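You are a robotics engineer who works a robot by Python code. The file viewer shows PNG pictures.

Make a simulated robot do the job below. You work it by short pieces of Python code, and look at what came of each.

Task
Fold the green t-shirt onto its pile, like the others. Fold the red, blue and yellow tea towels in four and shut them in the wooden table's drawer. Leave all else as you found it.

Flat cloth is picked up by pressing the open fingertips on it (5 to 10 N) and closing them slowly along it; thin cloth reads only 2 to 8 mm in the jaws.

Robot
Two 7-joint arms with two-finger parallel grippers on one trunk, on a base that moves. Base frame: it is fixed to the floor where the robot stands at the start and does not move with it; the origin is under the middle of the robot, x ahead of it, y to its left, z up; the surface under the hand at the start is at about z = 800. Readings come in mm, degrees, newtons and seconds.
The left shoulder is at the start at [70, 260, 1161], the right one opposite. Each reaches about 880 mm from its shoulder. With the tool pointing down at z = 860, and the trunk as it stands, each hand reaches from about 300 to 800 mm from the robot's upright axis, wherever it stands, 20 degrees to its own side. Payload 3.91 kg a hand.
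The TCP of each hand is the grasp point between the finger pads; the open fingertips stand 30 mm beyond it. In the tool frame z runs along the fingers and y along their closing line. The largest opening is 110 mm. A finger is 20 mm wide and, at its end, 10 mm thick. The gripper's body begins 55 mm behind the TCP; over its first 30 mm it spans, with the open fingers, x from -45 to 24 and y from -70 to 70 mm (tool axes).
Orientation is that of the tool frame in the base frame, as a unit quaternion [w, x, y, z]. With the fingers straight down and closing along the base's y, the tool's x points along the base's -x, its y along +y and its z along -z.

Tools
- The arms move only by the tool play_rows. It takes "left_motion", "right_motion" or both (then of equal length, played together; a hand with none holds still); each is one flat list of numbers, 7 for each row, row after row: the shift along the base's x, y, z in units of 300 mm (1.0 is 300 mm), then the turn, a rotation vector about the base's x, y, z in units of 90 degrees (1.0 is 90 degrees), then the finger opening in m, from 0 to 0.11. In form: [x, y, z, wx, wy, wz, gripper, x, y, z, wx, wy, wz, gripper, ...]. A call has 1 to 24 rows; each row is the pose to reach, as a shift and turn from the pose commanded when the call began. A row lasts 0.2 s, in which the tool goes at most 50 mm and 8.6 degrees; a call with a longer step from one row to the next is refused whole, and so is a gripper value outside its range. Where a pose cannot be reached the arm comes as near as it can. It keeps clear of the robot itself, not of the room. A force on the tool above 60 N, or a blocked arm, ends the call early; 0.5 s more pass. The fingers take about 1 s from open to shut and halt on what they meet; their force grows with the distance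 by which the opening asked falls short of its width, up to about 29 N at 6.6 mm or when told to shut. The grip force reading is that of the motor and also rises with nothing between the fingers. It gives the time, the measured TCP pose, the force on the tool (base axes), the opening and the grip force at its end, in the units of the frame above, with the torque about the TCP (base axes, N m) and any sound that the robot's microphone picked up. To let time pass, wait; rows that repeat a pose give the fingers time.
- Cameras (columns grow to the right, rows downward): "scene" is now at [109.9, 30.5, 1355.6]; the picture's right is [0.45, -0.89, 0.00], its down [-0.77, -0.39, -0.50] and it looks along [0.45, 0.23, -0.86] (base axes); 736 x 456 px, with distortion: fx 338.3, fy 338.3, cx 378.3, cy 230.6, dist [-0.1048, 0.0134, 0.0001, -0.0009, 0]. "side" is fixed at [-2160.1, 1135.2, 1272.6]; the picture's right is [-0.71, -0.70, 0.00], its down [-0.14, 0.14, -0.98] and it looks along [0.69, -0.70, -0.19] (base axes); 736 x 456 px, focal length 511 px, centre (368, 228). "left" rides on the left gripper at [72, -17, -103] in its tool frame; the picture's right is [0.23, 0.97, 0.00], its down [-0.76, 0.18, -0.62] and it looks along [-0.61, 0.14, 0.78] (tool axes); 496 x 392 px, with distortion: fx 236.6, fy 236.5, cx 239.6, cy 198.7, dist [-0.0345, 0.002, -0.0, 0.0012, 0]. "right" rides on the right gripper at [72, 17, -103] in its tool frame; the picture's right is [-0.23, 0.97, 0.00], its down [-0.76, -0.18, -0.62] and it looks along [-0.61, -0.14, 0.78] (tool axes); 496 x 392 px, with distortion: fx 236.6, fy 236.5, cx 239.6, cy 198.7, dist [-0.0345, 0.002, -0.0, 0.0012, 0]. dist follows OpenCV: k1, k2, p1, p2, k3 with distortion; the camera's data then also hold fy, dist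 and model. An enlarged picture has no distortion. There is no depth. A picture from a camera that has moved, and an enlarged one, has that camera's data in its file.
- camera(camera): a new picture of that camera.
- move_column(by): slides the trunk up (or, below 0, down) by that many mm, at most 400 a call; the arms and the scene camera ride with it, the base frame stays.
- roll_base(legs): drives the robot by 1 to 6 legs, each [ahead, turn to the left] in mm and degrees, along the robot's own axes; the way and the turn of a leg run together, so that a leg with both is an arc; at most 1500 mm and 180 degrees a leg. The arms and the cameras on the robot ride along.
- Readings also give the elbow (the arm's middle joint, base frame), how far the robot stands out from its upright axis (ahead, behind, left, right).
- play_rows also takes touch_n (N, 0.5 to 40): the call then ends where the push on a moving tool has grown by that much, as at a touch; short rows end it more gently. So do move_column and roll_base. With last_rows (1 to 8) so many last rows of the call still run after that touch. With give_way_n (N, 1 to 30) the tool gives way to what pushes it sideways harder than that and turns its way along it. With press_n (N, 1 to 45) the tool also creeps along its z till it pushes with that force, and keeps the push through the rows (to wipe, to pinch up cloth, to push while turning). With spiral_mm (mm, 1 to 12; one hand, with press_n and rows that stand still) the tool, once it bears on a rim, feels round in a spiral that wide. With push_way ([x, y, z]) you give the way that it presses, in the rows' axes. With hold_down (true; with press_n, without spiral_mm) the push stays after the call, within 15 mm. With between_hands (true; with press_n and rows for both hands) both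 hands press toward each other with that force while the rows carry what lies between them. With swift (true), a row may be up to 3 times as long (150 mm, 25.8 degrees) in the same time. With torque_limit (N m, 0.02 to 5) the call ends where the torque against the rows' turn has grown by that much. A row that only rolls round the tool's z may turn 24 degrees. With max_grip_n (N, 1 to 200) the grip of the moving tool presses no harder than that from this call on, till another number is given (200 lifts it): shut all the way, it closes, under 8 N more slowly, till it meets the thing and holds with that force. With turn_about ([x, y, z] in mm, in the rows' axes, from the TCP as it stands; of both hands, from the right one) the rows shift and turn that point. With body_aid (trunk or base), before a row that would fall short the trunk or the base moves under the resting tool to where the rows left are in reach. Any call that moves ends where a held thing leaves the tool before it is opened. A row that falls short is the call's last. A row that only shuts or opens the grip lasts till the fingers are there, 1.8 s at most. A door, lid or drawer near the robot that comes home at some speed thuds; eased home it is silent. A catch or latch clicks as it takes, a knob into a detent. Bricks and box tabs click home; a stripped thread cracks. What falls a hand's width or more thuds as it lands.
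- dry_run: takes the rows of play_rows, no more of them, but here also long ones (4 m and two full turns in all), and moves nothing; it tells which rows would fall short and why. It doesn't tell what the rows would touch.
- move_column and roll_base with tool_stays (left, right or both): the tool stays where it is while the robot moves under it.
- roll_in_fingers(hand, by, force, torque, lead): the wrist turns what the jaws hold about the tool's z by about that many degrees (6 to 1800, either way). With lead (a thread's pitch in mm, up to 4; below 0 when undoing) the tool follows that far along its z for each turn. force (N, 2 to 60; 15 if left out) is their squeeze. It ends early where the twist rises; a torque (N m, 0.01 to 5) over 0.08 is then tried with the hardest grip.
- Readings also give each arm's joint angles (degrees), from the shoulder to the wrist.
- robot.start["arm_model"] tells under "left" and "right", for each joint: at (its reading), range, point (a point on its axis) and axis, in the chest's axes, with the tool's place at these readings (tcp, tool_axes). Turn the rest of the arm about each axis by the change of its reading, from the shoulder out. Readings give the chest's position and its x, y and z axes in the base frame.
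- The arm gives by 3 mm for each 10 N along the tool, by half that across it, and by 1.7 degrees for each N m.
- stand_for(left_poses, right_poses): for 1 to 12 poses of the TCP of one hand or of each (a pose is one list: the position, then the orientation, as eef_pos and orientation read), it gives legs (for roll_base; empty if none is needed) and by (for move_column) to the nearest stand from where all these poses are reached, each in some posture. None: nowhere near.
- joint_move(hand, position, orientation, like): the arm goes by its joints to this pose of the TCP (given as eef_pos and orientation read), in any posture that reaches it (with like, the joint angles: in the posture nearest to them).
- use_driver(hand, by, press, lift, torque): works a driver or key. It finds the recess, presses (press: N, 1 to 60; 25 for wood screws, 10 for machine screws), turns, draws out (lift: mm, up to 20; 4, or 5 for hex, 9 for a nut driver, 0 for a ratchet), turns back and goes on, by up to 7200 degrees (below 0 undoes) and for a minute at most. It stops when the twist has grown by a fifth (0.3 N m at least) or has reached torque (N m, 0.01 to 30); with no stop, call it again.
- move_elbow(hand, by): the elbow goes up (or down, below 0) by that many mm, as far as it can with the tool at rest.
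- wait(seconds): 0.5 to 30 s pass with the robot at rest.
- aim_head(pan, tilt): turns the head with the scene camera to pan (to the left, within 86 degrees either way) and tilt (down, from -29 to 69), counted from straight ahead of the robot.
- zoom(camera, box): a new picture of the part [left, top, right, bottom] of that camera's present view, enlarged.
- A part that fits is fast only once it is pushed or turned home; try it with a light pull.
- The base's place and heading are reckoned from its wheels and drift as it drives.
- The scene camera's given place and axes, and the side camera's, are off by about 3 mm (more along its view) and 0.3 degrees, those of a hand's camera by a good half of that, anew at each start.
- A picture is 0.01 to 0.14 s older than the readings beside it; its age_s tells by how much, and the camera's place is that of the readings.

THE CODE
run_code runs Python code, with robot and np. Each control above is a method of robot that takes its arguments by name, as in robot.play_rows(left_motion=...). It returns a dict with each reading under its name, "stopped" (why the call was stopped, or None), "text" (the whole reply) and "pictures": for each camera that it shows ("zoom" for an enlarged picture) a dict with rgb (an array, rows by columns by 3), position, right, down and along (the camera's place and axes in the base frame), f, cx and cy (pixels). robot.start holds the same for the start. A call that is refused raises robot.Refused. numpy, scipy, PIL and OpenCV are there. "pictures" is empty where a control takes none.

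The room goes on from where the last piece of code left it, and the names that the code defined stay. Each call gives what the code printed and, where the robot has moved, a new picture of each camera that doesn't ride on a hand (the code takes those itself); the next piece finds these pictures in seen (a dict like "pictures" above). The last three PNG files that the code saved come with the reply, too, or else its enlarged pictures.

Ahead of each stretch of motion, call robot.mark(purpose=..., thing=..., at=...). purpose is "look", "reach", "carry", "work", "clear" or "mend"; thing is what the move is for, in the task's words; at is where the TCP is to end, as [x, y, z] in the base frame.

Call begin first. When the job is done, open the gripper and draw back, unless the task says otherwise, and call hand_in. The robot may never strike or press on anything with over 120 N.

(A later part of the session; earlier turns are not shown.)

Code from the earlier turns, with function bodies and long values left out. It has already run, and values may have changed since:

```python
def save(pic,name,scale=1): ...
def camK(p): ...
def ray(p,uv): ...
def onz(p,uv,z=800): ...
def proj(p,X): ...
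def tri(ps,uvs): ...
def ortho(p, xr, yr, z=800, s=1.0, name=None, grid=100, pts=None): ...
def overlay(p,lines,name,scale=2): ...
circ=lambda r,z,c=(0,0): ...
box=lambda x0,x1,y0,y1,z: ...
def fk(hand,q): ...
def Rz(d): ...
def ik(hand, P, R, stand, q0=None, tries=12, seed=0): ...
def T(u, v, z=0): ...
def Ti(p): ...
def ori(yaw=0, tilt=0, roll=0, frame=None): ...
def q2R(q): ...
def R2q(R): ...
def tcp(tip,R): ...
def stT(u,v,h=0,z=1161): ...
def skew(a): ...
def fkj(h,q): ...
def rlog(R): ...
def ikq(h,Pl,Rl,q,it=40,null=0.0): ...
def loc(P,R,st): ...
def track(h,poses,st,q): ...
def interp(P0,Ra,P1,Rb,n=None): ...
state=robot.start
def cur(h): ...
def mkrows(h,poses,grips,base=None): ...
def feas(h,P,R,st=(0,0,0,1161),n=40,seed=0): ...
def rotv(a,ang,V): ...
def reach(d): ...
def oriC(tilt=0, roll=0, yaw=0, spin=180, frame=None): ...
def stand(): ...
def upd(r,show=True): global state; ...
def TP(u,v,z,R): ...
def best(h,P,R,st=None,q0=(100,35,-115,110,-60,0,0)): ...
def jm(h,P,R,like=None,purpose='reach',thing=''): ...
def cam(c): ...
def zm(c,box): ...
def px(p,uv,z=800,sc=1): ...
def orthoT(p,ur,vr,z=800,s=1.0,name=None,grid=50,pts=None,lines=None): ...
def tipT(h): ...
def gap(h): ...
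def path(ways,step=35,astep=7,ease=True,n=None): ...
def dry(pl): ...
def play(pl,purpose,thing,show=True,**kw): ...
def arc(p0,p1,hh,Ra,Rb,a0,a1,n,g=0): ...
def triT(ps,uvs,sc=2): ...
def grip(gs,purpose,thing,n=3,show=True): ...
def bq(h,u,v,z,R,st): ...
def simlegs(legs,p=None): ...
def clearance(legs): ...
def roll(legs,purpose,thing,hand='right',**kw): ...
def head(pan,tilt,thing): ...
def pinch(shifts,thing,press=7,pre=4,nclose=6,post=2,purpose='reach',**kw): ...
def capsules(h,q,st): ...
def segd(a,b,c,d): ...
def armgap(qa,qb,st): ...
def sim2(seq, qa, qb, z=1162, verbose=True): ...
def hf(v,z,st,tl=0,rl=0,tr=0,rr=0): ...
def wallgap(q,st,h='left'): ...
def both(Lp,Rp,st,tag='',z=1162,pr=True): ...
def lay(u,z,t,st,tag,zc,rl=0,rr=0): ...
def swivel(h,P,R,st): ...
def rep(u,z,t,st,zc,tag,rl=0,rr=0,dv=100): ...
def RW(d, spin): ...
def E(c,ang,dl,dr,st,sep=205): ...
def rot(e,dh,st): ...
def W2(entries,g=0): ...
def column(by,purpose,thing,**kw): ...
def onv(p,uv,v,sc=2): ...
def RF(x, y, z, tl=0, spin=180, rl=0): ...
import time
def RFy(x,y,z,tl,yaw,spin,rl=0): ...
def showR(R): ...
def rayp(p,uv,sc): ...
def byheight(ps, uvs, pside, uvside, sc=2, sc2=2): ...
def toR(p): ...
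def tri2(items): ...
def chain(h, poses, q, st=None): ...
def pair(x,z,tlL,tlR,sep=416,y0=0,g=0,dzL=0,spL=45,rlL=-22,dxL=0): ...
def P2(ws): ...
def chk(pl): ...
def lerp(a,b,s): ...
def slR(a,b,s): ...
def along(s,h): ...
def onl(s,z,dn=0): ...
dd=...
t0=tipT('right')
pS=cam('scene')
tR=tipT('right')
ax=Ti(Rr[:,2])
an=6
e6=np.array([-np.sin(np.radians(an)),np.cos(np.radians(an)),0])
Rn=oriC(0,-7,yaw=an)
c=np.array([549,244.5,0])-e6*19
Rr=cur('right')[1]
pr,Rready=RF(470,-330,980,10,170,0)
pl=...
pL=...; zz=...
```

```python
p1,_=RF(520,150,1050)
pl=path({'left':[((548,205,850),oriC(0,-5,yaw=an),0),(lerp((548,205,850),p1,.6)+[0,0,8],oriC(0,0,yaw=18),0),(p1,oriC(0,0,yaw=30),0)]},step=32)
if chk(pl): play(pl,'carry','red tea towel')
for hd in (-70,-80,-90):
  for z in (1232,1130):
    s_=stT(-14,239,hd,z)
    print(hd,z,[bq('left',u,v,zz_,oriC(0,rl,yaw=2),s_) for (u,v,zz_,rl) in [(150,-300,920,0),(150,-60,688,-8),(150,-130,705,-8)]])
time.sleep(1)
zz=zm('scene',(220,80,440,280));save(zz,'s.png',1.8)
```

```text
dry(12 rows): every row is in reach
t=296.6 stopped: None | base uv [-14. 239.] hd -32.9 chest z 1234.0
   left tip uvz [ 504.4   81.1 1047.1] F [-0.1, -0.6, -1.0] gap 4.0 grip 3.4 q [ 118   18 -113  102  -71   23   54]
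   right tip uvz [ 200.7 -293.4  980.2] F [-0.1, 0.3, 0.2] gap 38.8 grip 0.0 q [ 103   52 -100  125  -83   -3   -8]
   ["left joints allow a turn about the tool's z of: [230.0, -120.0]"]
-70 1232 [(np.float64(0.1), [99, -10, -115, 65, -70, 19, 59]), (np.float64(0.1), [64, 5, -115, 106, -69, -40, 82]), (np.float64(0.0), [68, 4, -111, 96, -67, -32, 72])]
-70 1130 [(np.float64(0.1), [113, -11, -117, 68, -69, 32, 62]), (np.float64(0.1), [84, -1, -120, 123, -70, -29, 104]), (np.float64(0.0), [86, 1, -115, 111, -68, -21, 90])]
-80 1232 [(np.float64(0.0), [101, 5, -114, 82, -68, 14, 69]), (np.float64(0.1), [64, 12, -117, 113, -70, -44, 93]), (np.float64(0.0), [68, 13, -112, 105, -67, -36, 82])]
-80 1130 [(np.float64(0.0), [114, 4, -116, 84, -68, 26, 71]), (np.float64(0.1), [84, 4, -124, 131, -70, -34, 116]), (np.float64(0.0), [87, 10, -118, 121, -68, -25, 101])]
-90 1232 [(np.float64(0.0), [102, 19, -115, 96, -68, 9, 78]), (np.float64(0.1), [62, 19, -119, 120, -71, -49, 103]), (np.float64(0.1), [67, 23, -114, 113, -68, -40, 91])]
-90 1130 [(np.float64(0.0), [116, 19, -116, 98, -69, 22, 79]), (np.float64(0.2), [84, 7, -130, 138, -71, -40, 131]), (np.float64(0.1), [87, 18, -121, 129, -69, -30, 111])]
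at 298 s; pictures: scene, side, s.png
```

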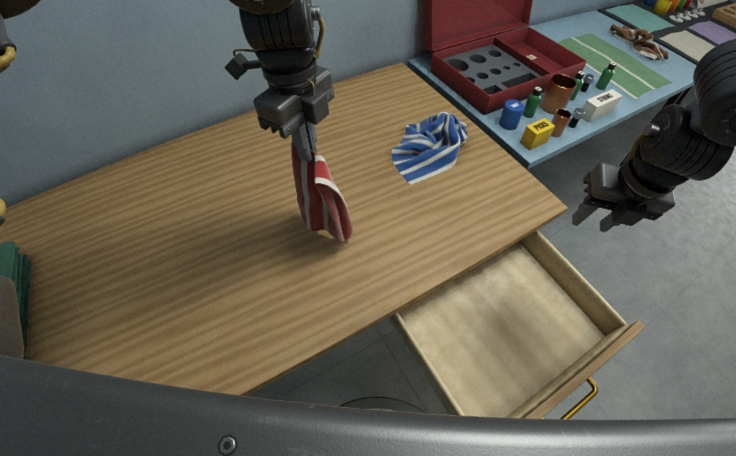

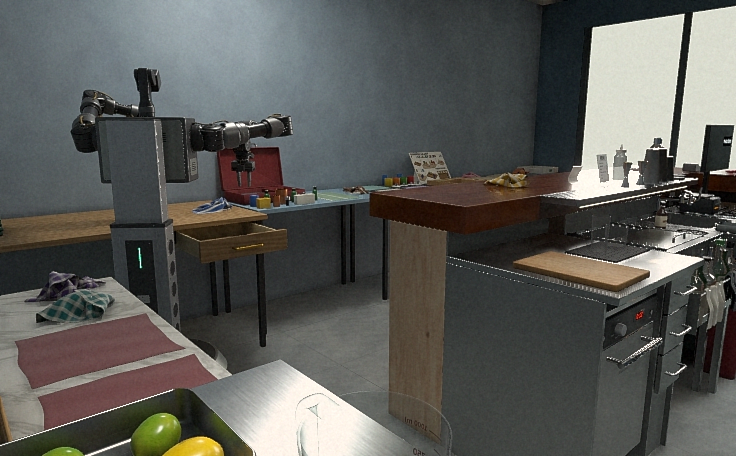

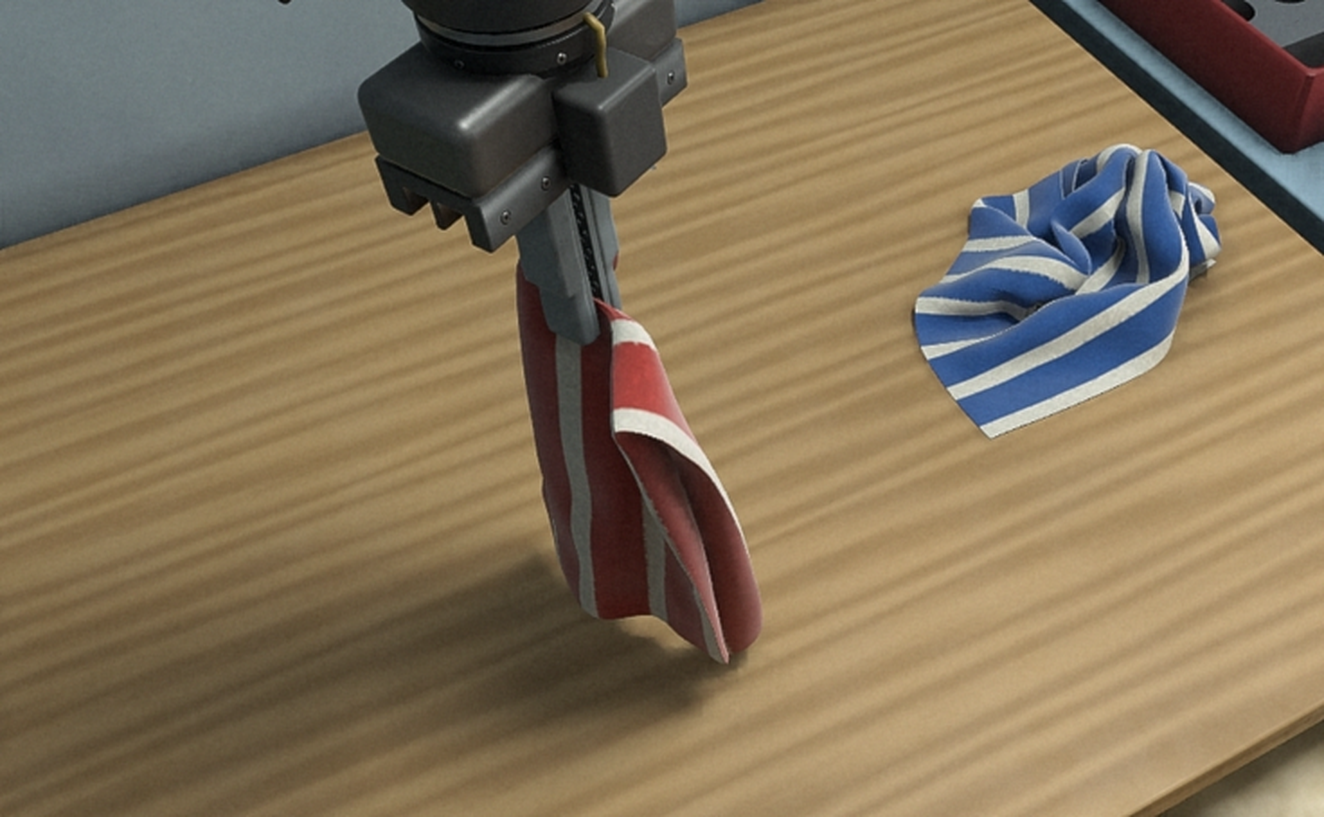

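```python
roll([[0,-38]],'carry','red tea towel',hand='left')
time.sleep(1)
pS=cam('scene');save(pS,'s.png',2)
orthoT(pS,(-100,350),(-480,120),z=755,s=2,name='o.png')
```

```text
t=300.7 stopped: None | base uv [-13. 237.] hd -70.2 chest z 1234.0
   left tip uvz [ 303.4 -200.5 1047. ] F [-0.5, -0.3, -1.0] gap 4.0 grip 3.6 q [ 118   19 -113  102  -71   23   54]
   right tip uvz [-164.9 -315.6  979.3] F [0.5, 0.2, 0.3] gap 38.8 grip 0.1 q [ 103   52 -100  125  -83   -3   -8]
at 302 s; pictures: scene, side, s.png, o.png
```

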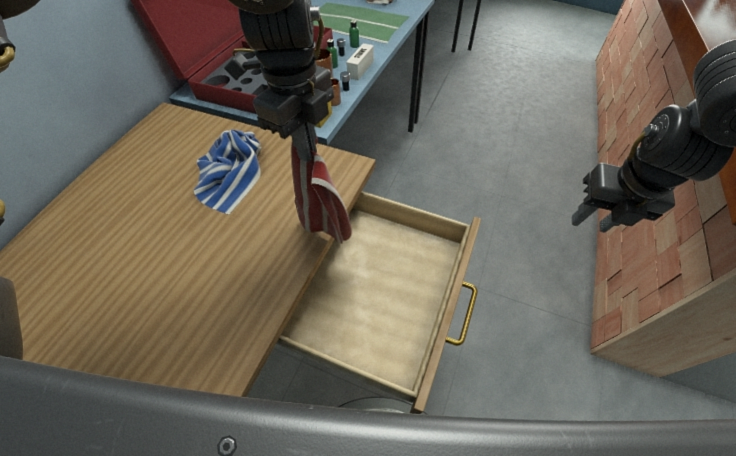

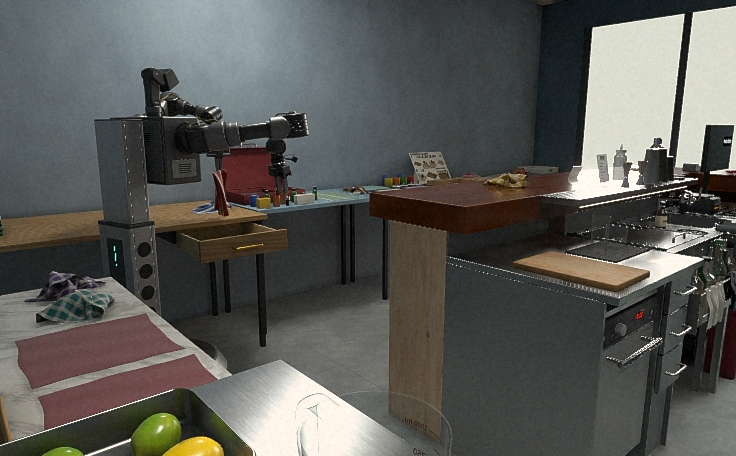

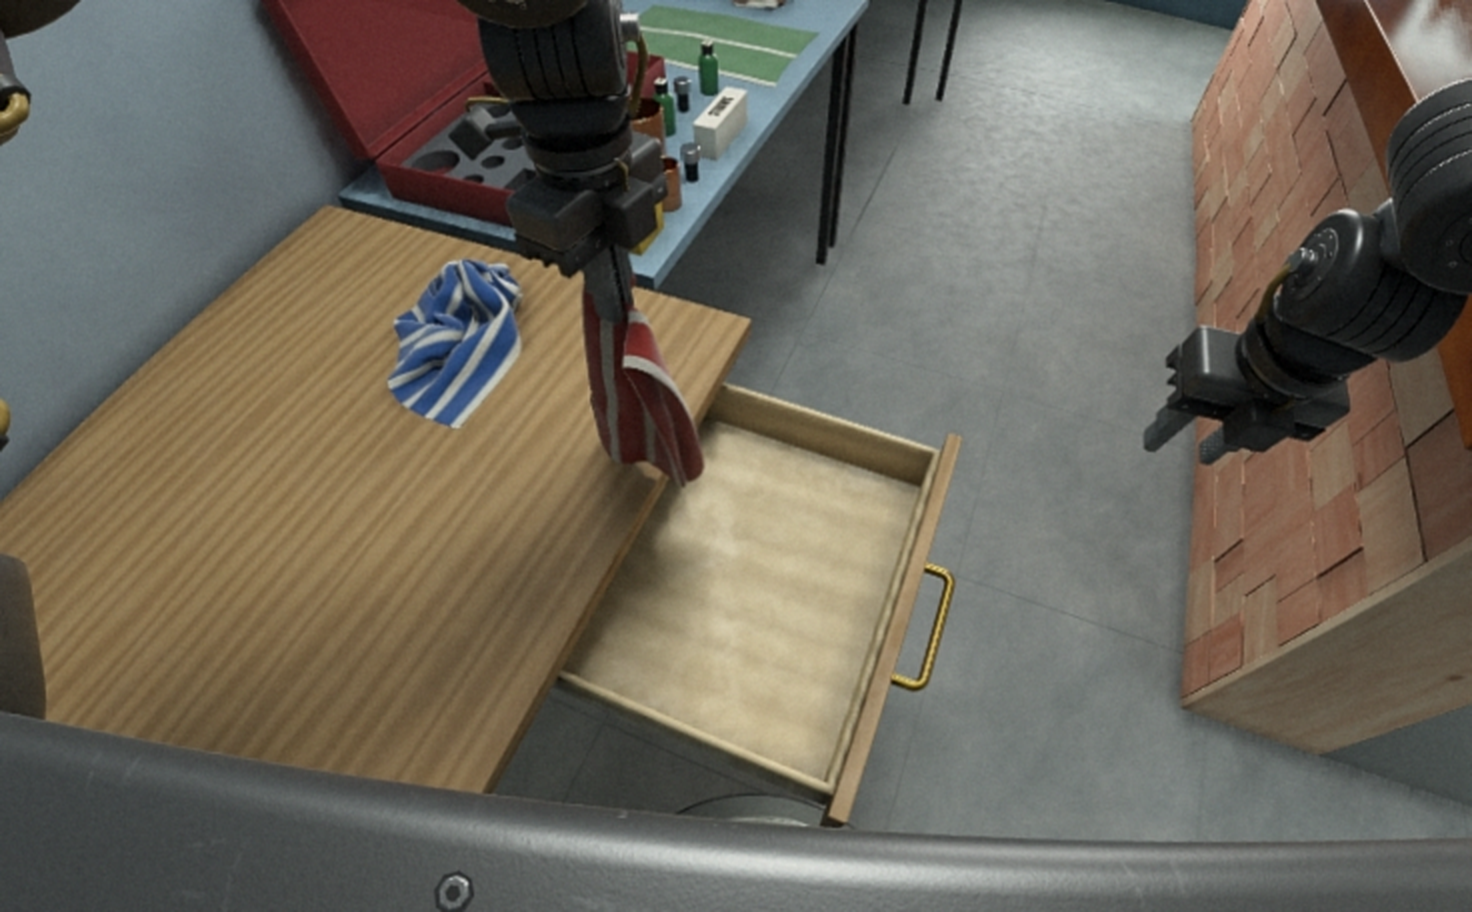

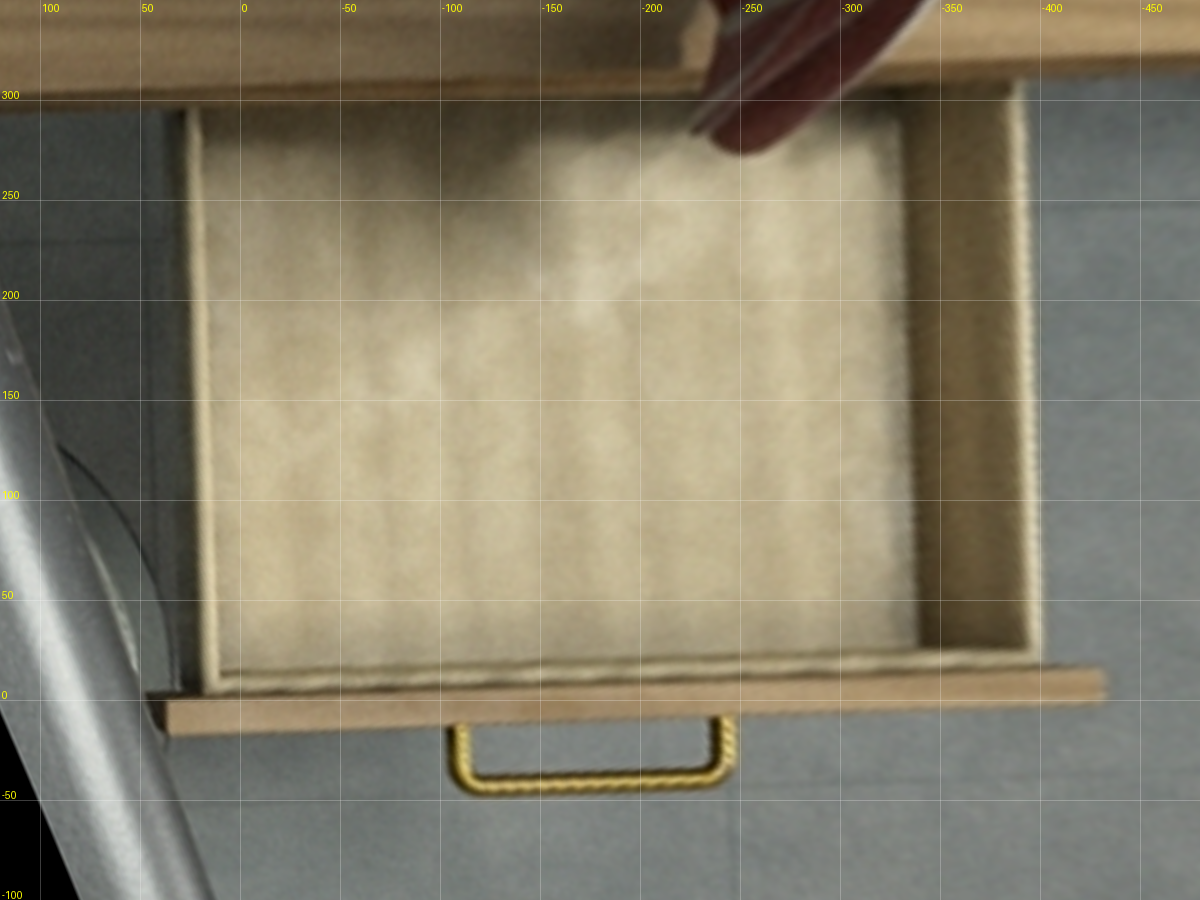

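```python
print('elbow R',Ti(np.array(state['right_elbow'])),'bar foot',px(pS,[(1183,707),(1193,120)],0,2))
Rd=oriC(0,0,yaw=2)
pl=path({'left':[((195,-290,1015),oriC(0,0,yaw=0),0),((162,-325,935),Rd,0),((160,-295,895),Rd,0),((157,-185,800),oriC(0,-4,yaw=2),0),((153,-66,706),oriC(0,-8,yaw=2),0)]},step=32)
if chk(pl):
    play(pl,'carry','red tea towel')
    zz=zm('scene',(260,170,500,420));save(zz,'s.png',1.8);pL=cam('left');save(pL,'l.png',2)
```

```text
elbow R [-414.36879149 -247.47425045 1286.        ] bar foot [[ -673.2  -549.9     0. ]
 [ -586.9 -3186.9     0. ]]
dry(21 rows): every row is in reach
t=307.5 stopped: None | base uv [-13. 237.] hd -70.2 chest z 1234.4
   left tip uvz [154.4 -65.5 705.8] F [-0.7, -0.4, -0.4] gap 4.0 grip 3.5 q [  74    1 -126  109  -60  -35   89]
   right tip uvz [-164.6 -315.6  979.5] F [0.2, 0.2, 0.5] gap 38.8 grip 0.0 q [ 103   52 -100  125  -83   -3   -8]
   ["left joints allow a turn about the tool's z of: [270.0, -90.0]"]
at 308 s; pictures: scene, side, s.png, l.png
```

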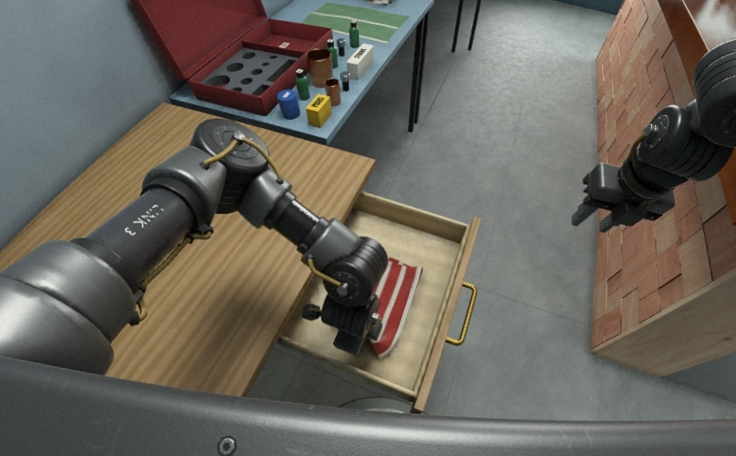

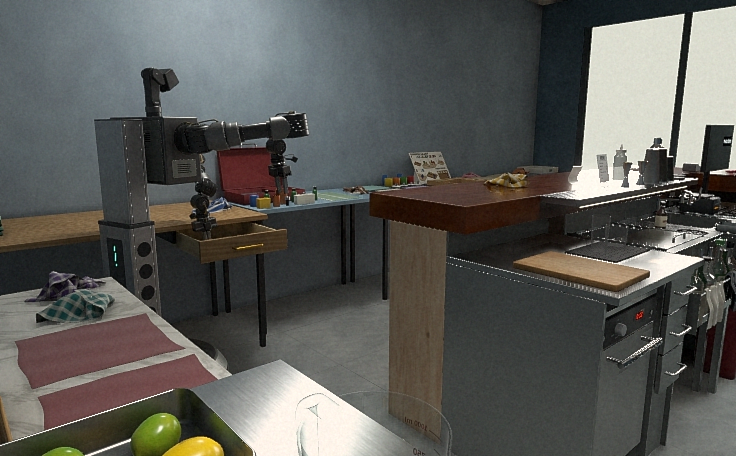

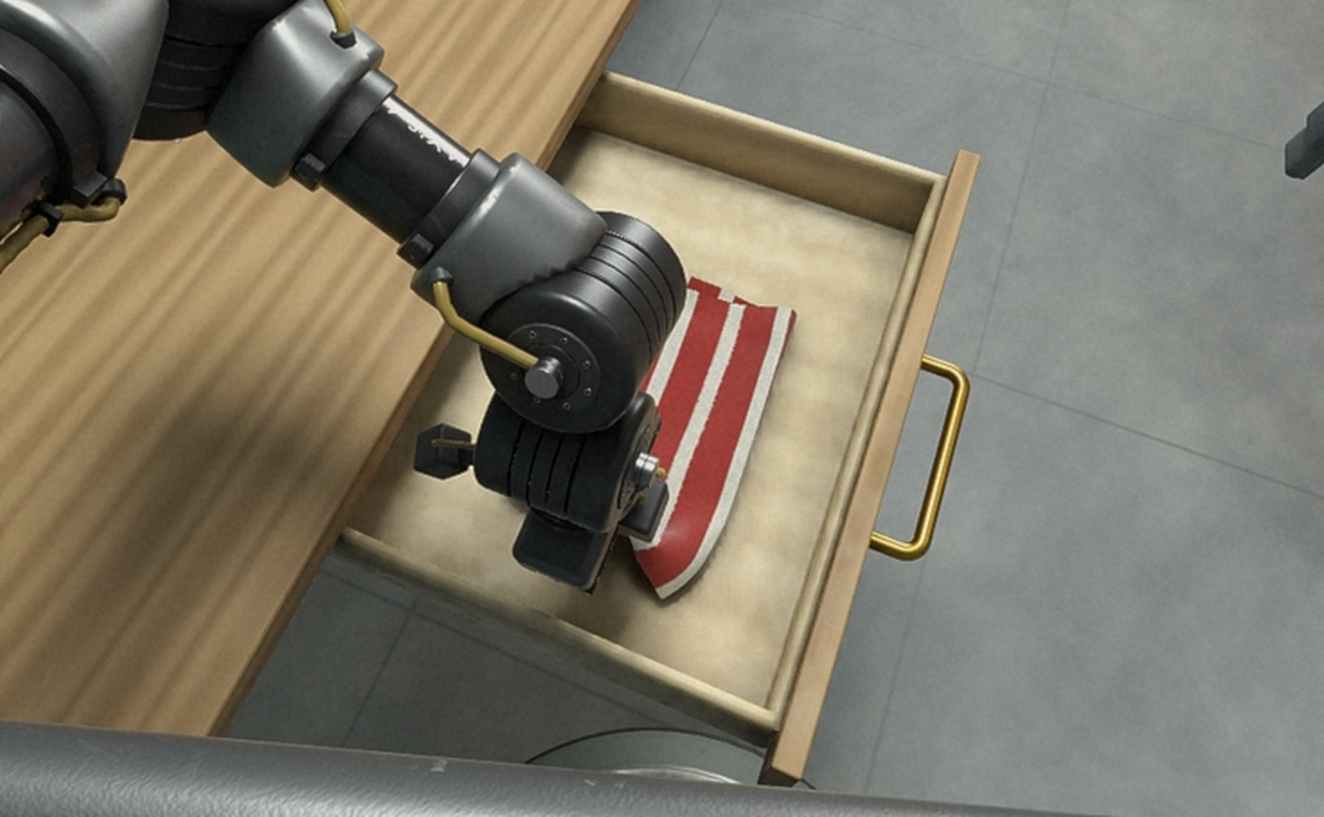

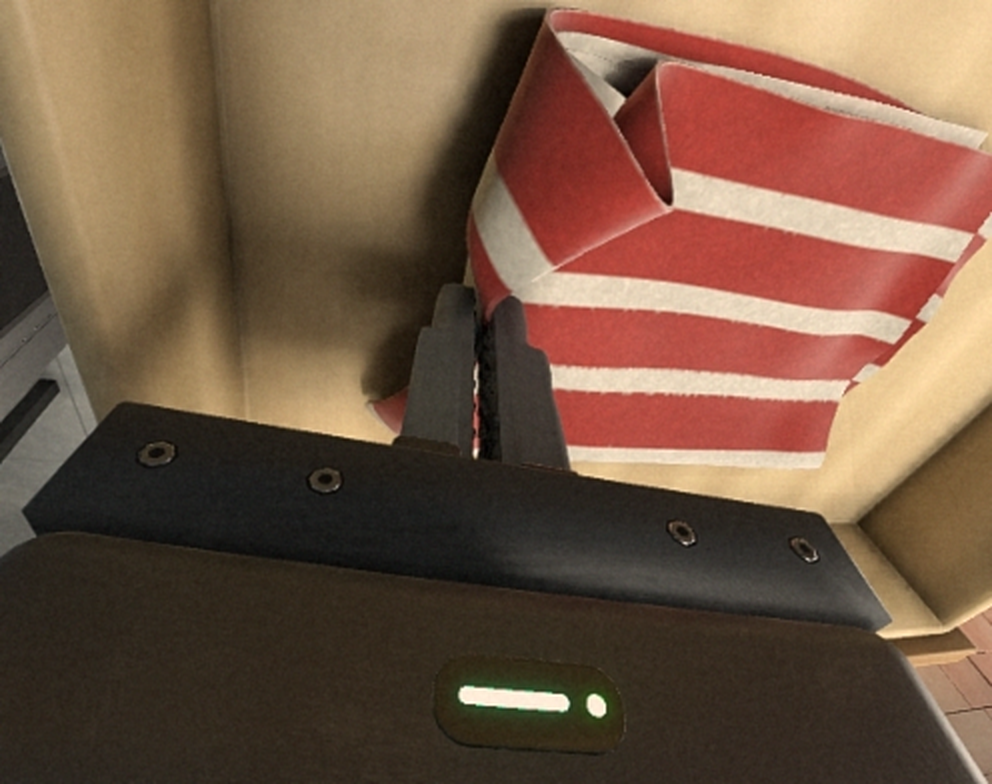

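```python
Rl=oriC(0,-6,yaw=2)
pl=path({'left':[((154,-56,699),Rl,0),((154,-53,699),Rl,30),((154,-36,705),Rl,32),((156,-30,740),oriC(0,-3,yaw=2),36),((175,-90,860),oriC(0,0,yaw=-10),40),((300,-130,950),oriC(0,0,yaw=-25),40)]},step=30)
if chk(pl):
    play(pl,'clear','red tea towel')
    zz=zm('scene',(280,200,470,400));save(zz,'s.png',1.8)
    orthoT(zz,(0,300),(-400,30),z=690,s=2.5,name='o.png')
```

```text
dry(15 rows): every row is in reach
t=310.9 stopped: None | base uv [-13. 237.] hd -70.2 chest z 1233.9
   left tip uvz [ 300.4 -129.7  950. ] F [-0.6, -0.7, -0.7] gap 39.6 grip 0.1 q [ 107   25 -113  119  -68    6   47]
   right tip uvz [-164.4 -315.5  979.5] F [0.3, 0.4, 0.3] gap 38.8 grip 0.0 q [ 103   52 -100  125  -83   -3   -8]
   ["left joints allow a turn about the tool's z of: [220.0, -120.0]"]
at 311 s; pictures: scene, side, s.png, o.png
```

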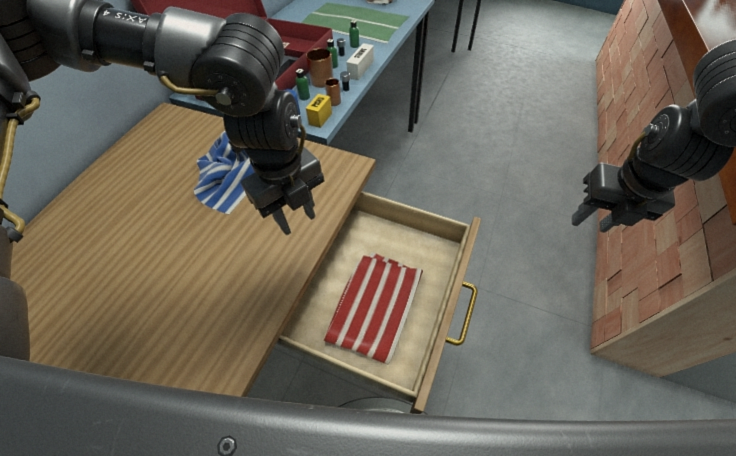

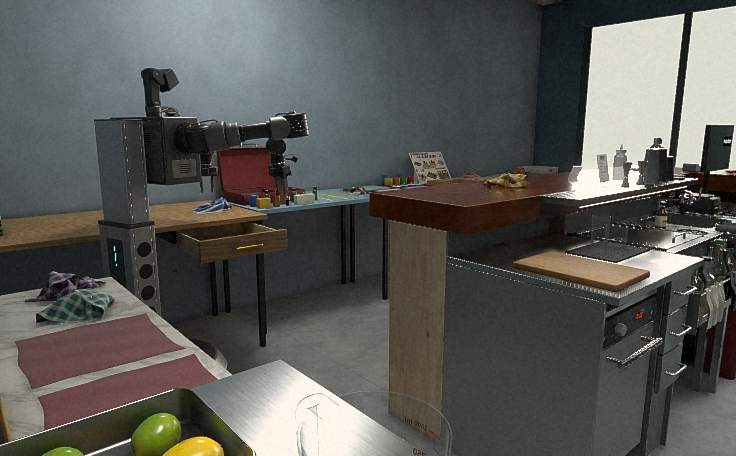

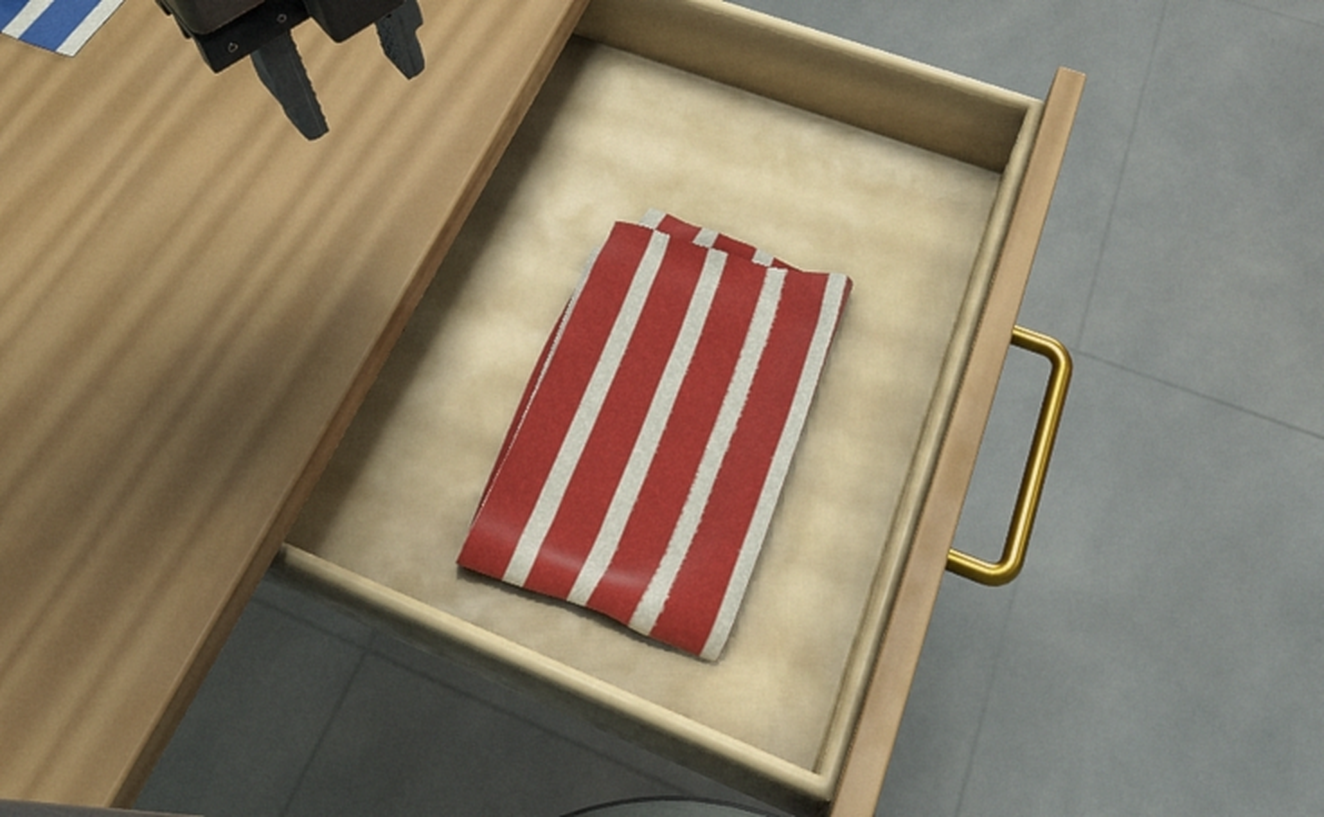

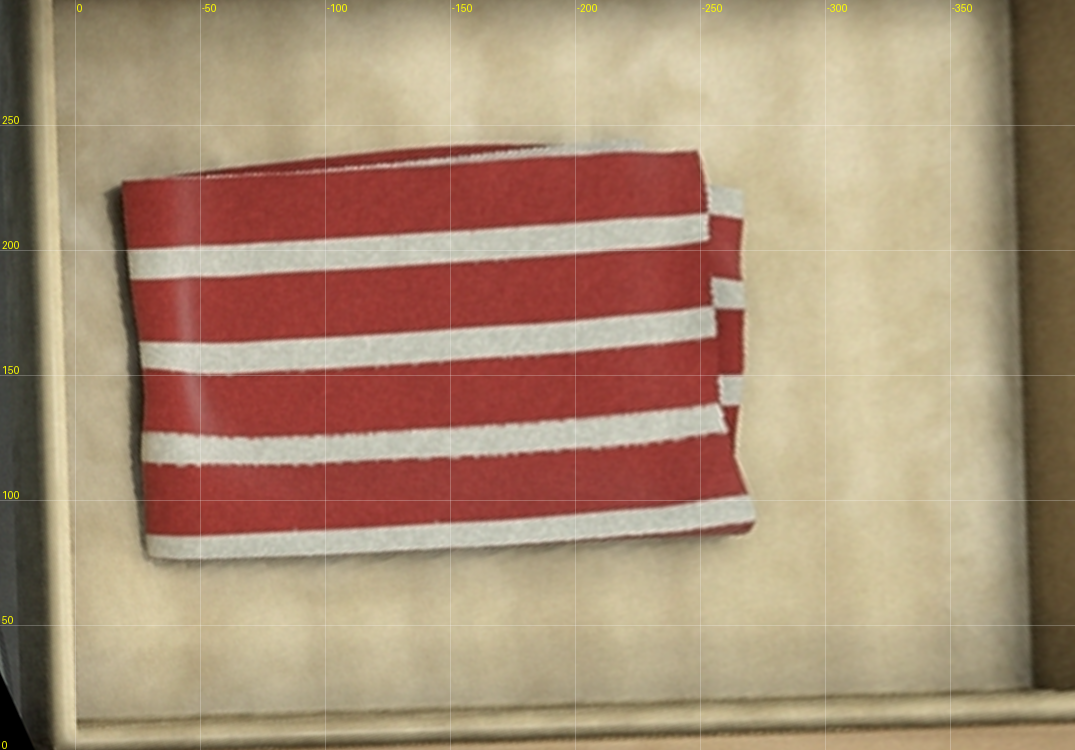

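```python
zb=zm('scene',(180,120,280,225));save(zb,'zb.png',1.8)
pS=cam('scene');Ab=px(pS,[(228.5,213.5)],802)[0];print(Ab)
orthoT(zb,(500,800),(-460,-120),z=803,s=3,name='o.png')
for hd in (-40,-46,-52):
    print(hd,[bq('left',562,-185,800,oriC(tl,0,yaw=2),stT(-13,237,hd,1233)) for tl in (0,12,22)])
```

```text
[ 550.4 -164.3  802. ]
-40 [(np.float64(122.3), [96, -5, -144, 61, -21, 34, 46]), (np.float64(23.4), [80, -20, -144, 20, -54, 28, 11]), (np.float64(21.5), [82, -20, -144, 29, -54, 16, 17])]
-46 [(np.float64(27.5), [84, -10, -144, 26, -48, 44, 16]), (np.float64(7.9), [78, -17, -144, 12, -61, 32, 5]), (np.float64(0.4), [78, -19, -144, 17, -62, 20, 10])]
-52 [(np.float64(0.1), [83, -4, -141, 25, -55, 40, 9]), (np.float64(0.1), [81, -1, -113, 29, -70, 3, -1]), (np.float64(0.1), [80, -1, -109, 37, -72, -13, 5])]
at 311 s; pictures: zb.png, o.png
```

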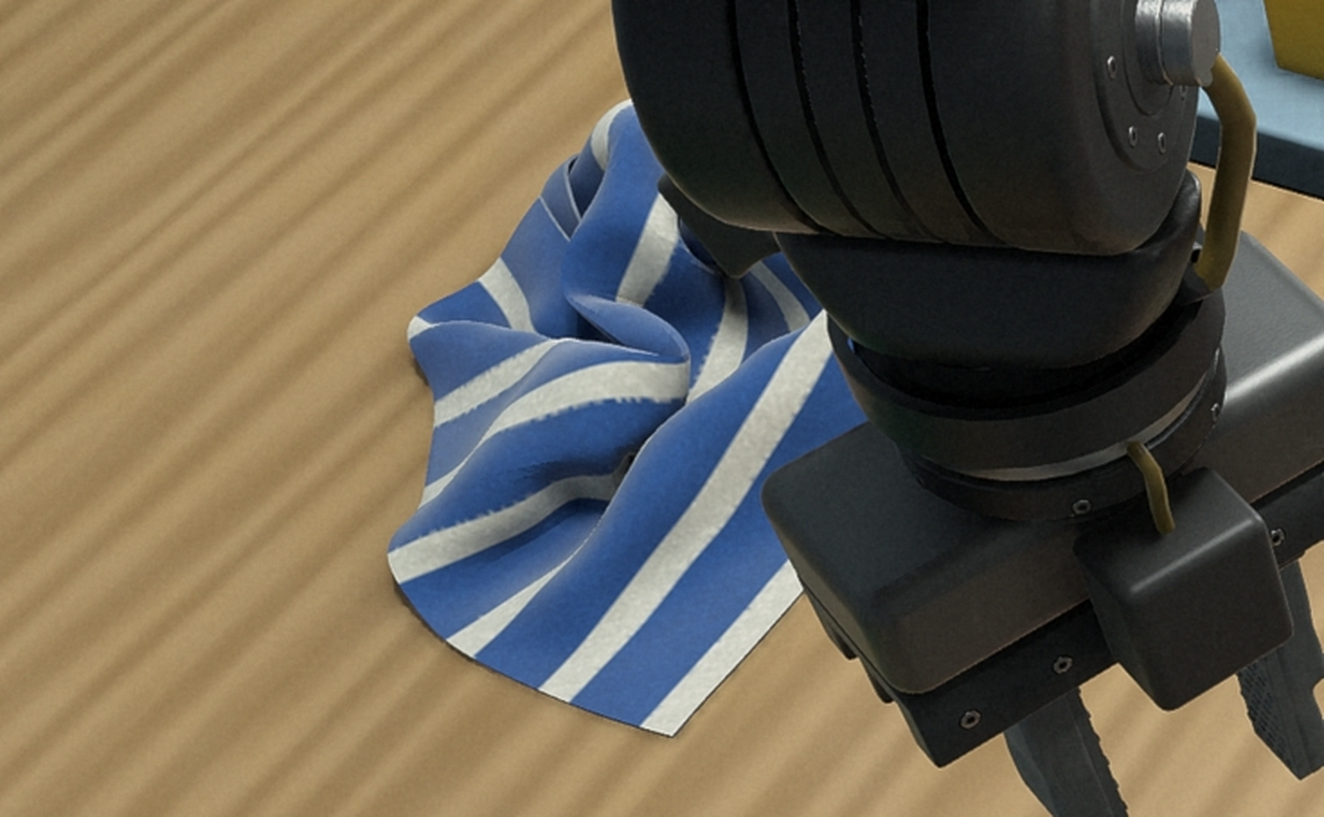

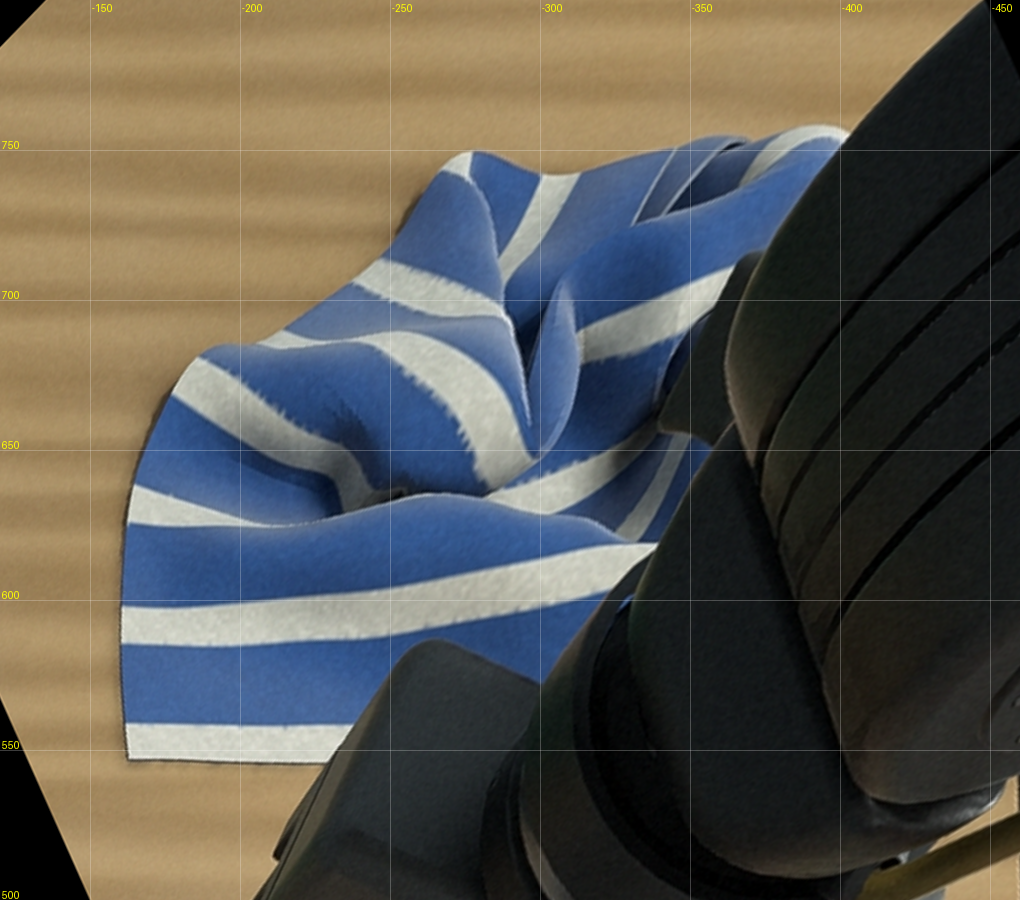

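```python
qL=np.array(state['left_joint angles'])
for sp in (0,180):
    for tl in (0,12):
        print(sp,tl,bq('left',557,-175,800,oriC(tl,0,yaw=0,spin=sp),stand()))
for a in [(640,50,1350,48,222,0),(590,205,1195,25,222,-25),(680,208,1090,25,225,-22),(450,208,940,10,225,-22),(590,240,815,-5,230,-20)]:
    p,R=RF(*a);print(a,bq('left',*p,R,stand()))
```

```text
0 0 (np.float64(0.1), [91, 37, -126, 73, -55, 11, -160])
0 12 (np.float64(0.1), [90, 34, -124, 78, -62, -4, -154])
180 0 (np.float64(0.0), [83, 39, -109, 70, -67, 3, 12])
180 12 (np.float64(0.0), [84, 37, -111, 76, -69, -10, 21])
(640, 50, 1350, 48, 222, 0) (np.float64(0.0), [143, 4, -109, 83, -72, 7, 31])
(590, 205, 1195, 25, 222, -25) (np.float64(0.0), [123, 44, -99, 106, -64, 13, 28])
(680, 208, 1090, 25, 225, -22) (np.float64(0.0), [107, 37, -99, 88, -60, 5, 15])
(450, 208, 940, 10, 225, -22) (np.float64(0.0), [93, 52, -100, 129, -59, -8, 31])
(590, 240, 815, -5, 230, -20) (np.float64(0.0), [82, 30, -106, 67, -61, 20, -2])
at 311 s; pictures: none, as the robot has not moved
```

```python
Rb_=oriC(10,0,yaw=0,spin=0)
pl=path({'left':[((440,-155,925),oriC(4,0,yaw=0,spin=80),40),((548,-174,850),oriC(10,0,yaw=0,spin=10),40),((557,-174,808),Rb_,40)]},step=35,astep=8)
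if chk(pl):
    play(pl,'reach','blue tea towel',show=False)
    pinch({'left':(0,-18)},'blue tea towel',press=7)
    pL=cam('left');save(pL,'l.png',2)
    zz=zm('scene',(180,150,290,240));save(zz,'s.png',1.6)
```

```text
dry(22 rows): every row is in reach
t=318.3 stopped: None | base uv [-13. 237.] hd -70.1 chest z 1234.7
   left tip uvz [ 556.8 -191.9  802.8] F [0.1, 1.2, 7.2] gap 2.4 grip 28.8 q [  92   31 -131   74  -56    4 -154]
   right tip uvz [-165.  -314.8  979.9] F [0.2, 0.2, 0.4] gap 38.8 grip 0.1 q [ 103   52 -100  125  -83   -3   -8]
   ["left joints allow a turn about the tool's z of: [20.0, -340.0]"]
at 318 s; pictures: scene, side, l.png, s.png
```

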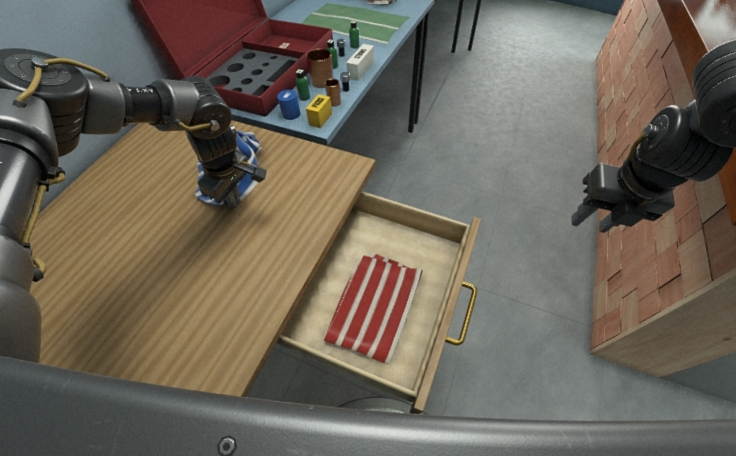

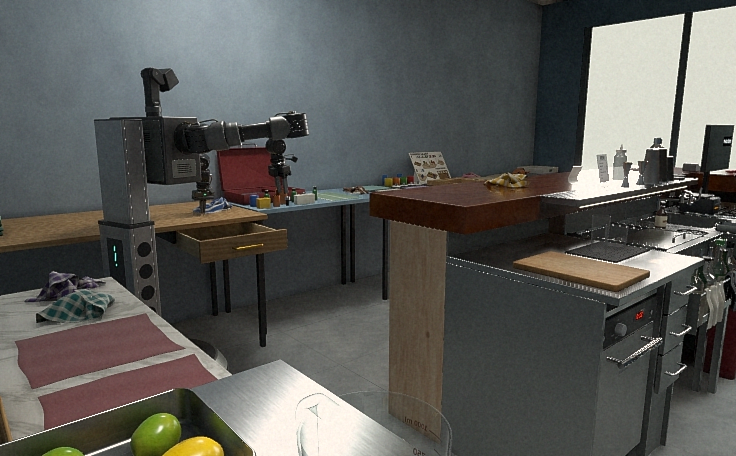

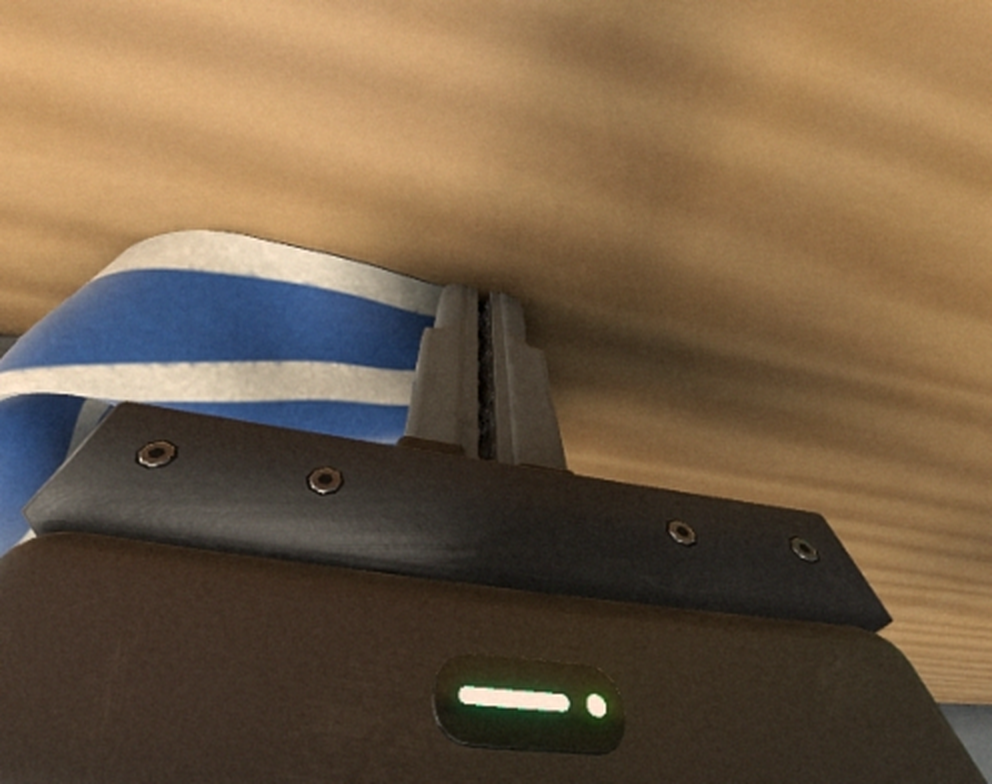

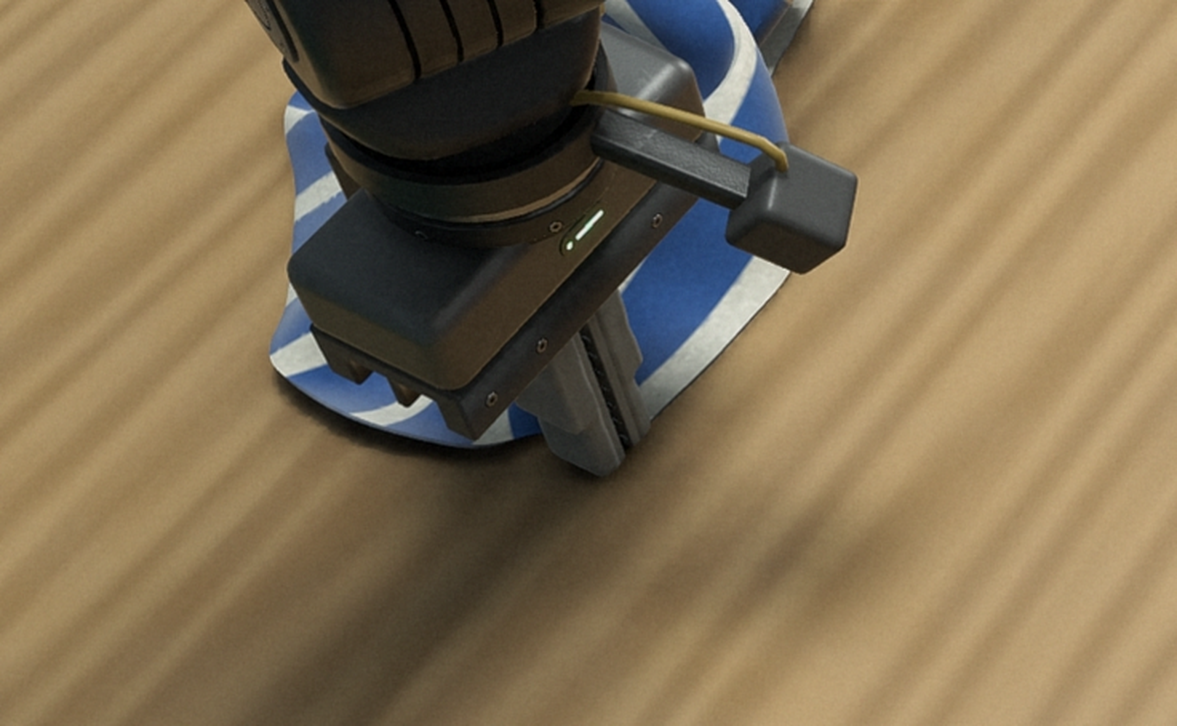

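```python
Rr=cur('right')[1];tR=tipT('right')
pR_,RR_=RFy(510,-130,935,75,30,180)
wl=[RF(570,385,900,8,78,0),RF(585,300,1180,20,140,0),RF(620,160,1330,38,195,0),RF(640,60,1352,48,222,0)]
pl=path({'left':[(a,b,0) for a,b in wl],'right':[(lerp(tR,pR_,s),slR(Rr,RR_,s),40+10*s) for s in (.08,.4,.75,1)]},step=36,astep=8)
if chk(pl):
    play(pl,'carry','blue tea towel')
    time.sleep(3)
    pS=cam('scene');pR=cam('right');save(pR,'r.png',2);save(pS,'s.png',2)
    z2=zm('side',(190,110,310,240));save(z2,'z2.png',1.8)
```

```text
dry(24 rows): every row is in reach
t=323.6 stopped: None | base uv [-13. 237.] hd -70.2 chest z 1234.2
   left tip uvz [ 259.5 -344.6 1348.1] F [0.2, 0.0, -0.5] gap 2.4 grip 28.9 q [ 143    5 -111   85  -70    7   32]
   right tip uvz [  38.  -287.4  935.4] F [0.1, 0.2, 0.2] gap 50.8 grip 0.1 q [  21   45  -64  130   23  -41 -147]
   ["left joints allow a turn about the tool's z of: [220.0, -140.0]", "right joints allow a turn about the tool's z of: [320.0, -20.0]"]
at 328 s; pictures: scene, side, r.png, s.png, z2.png
```

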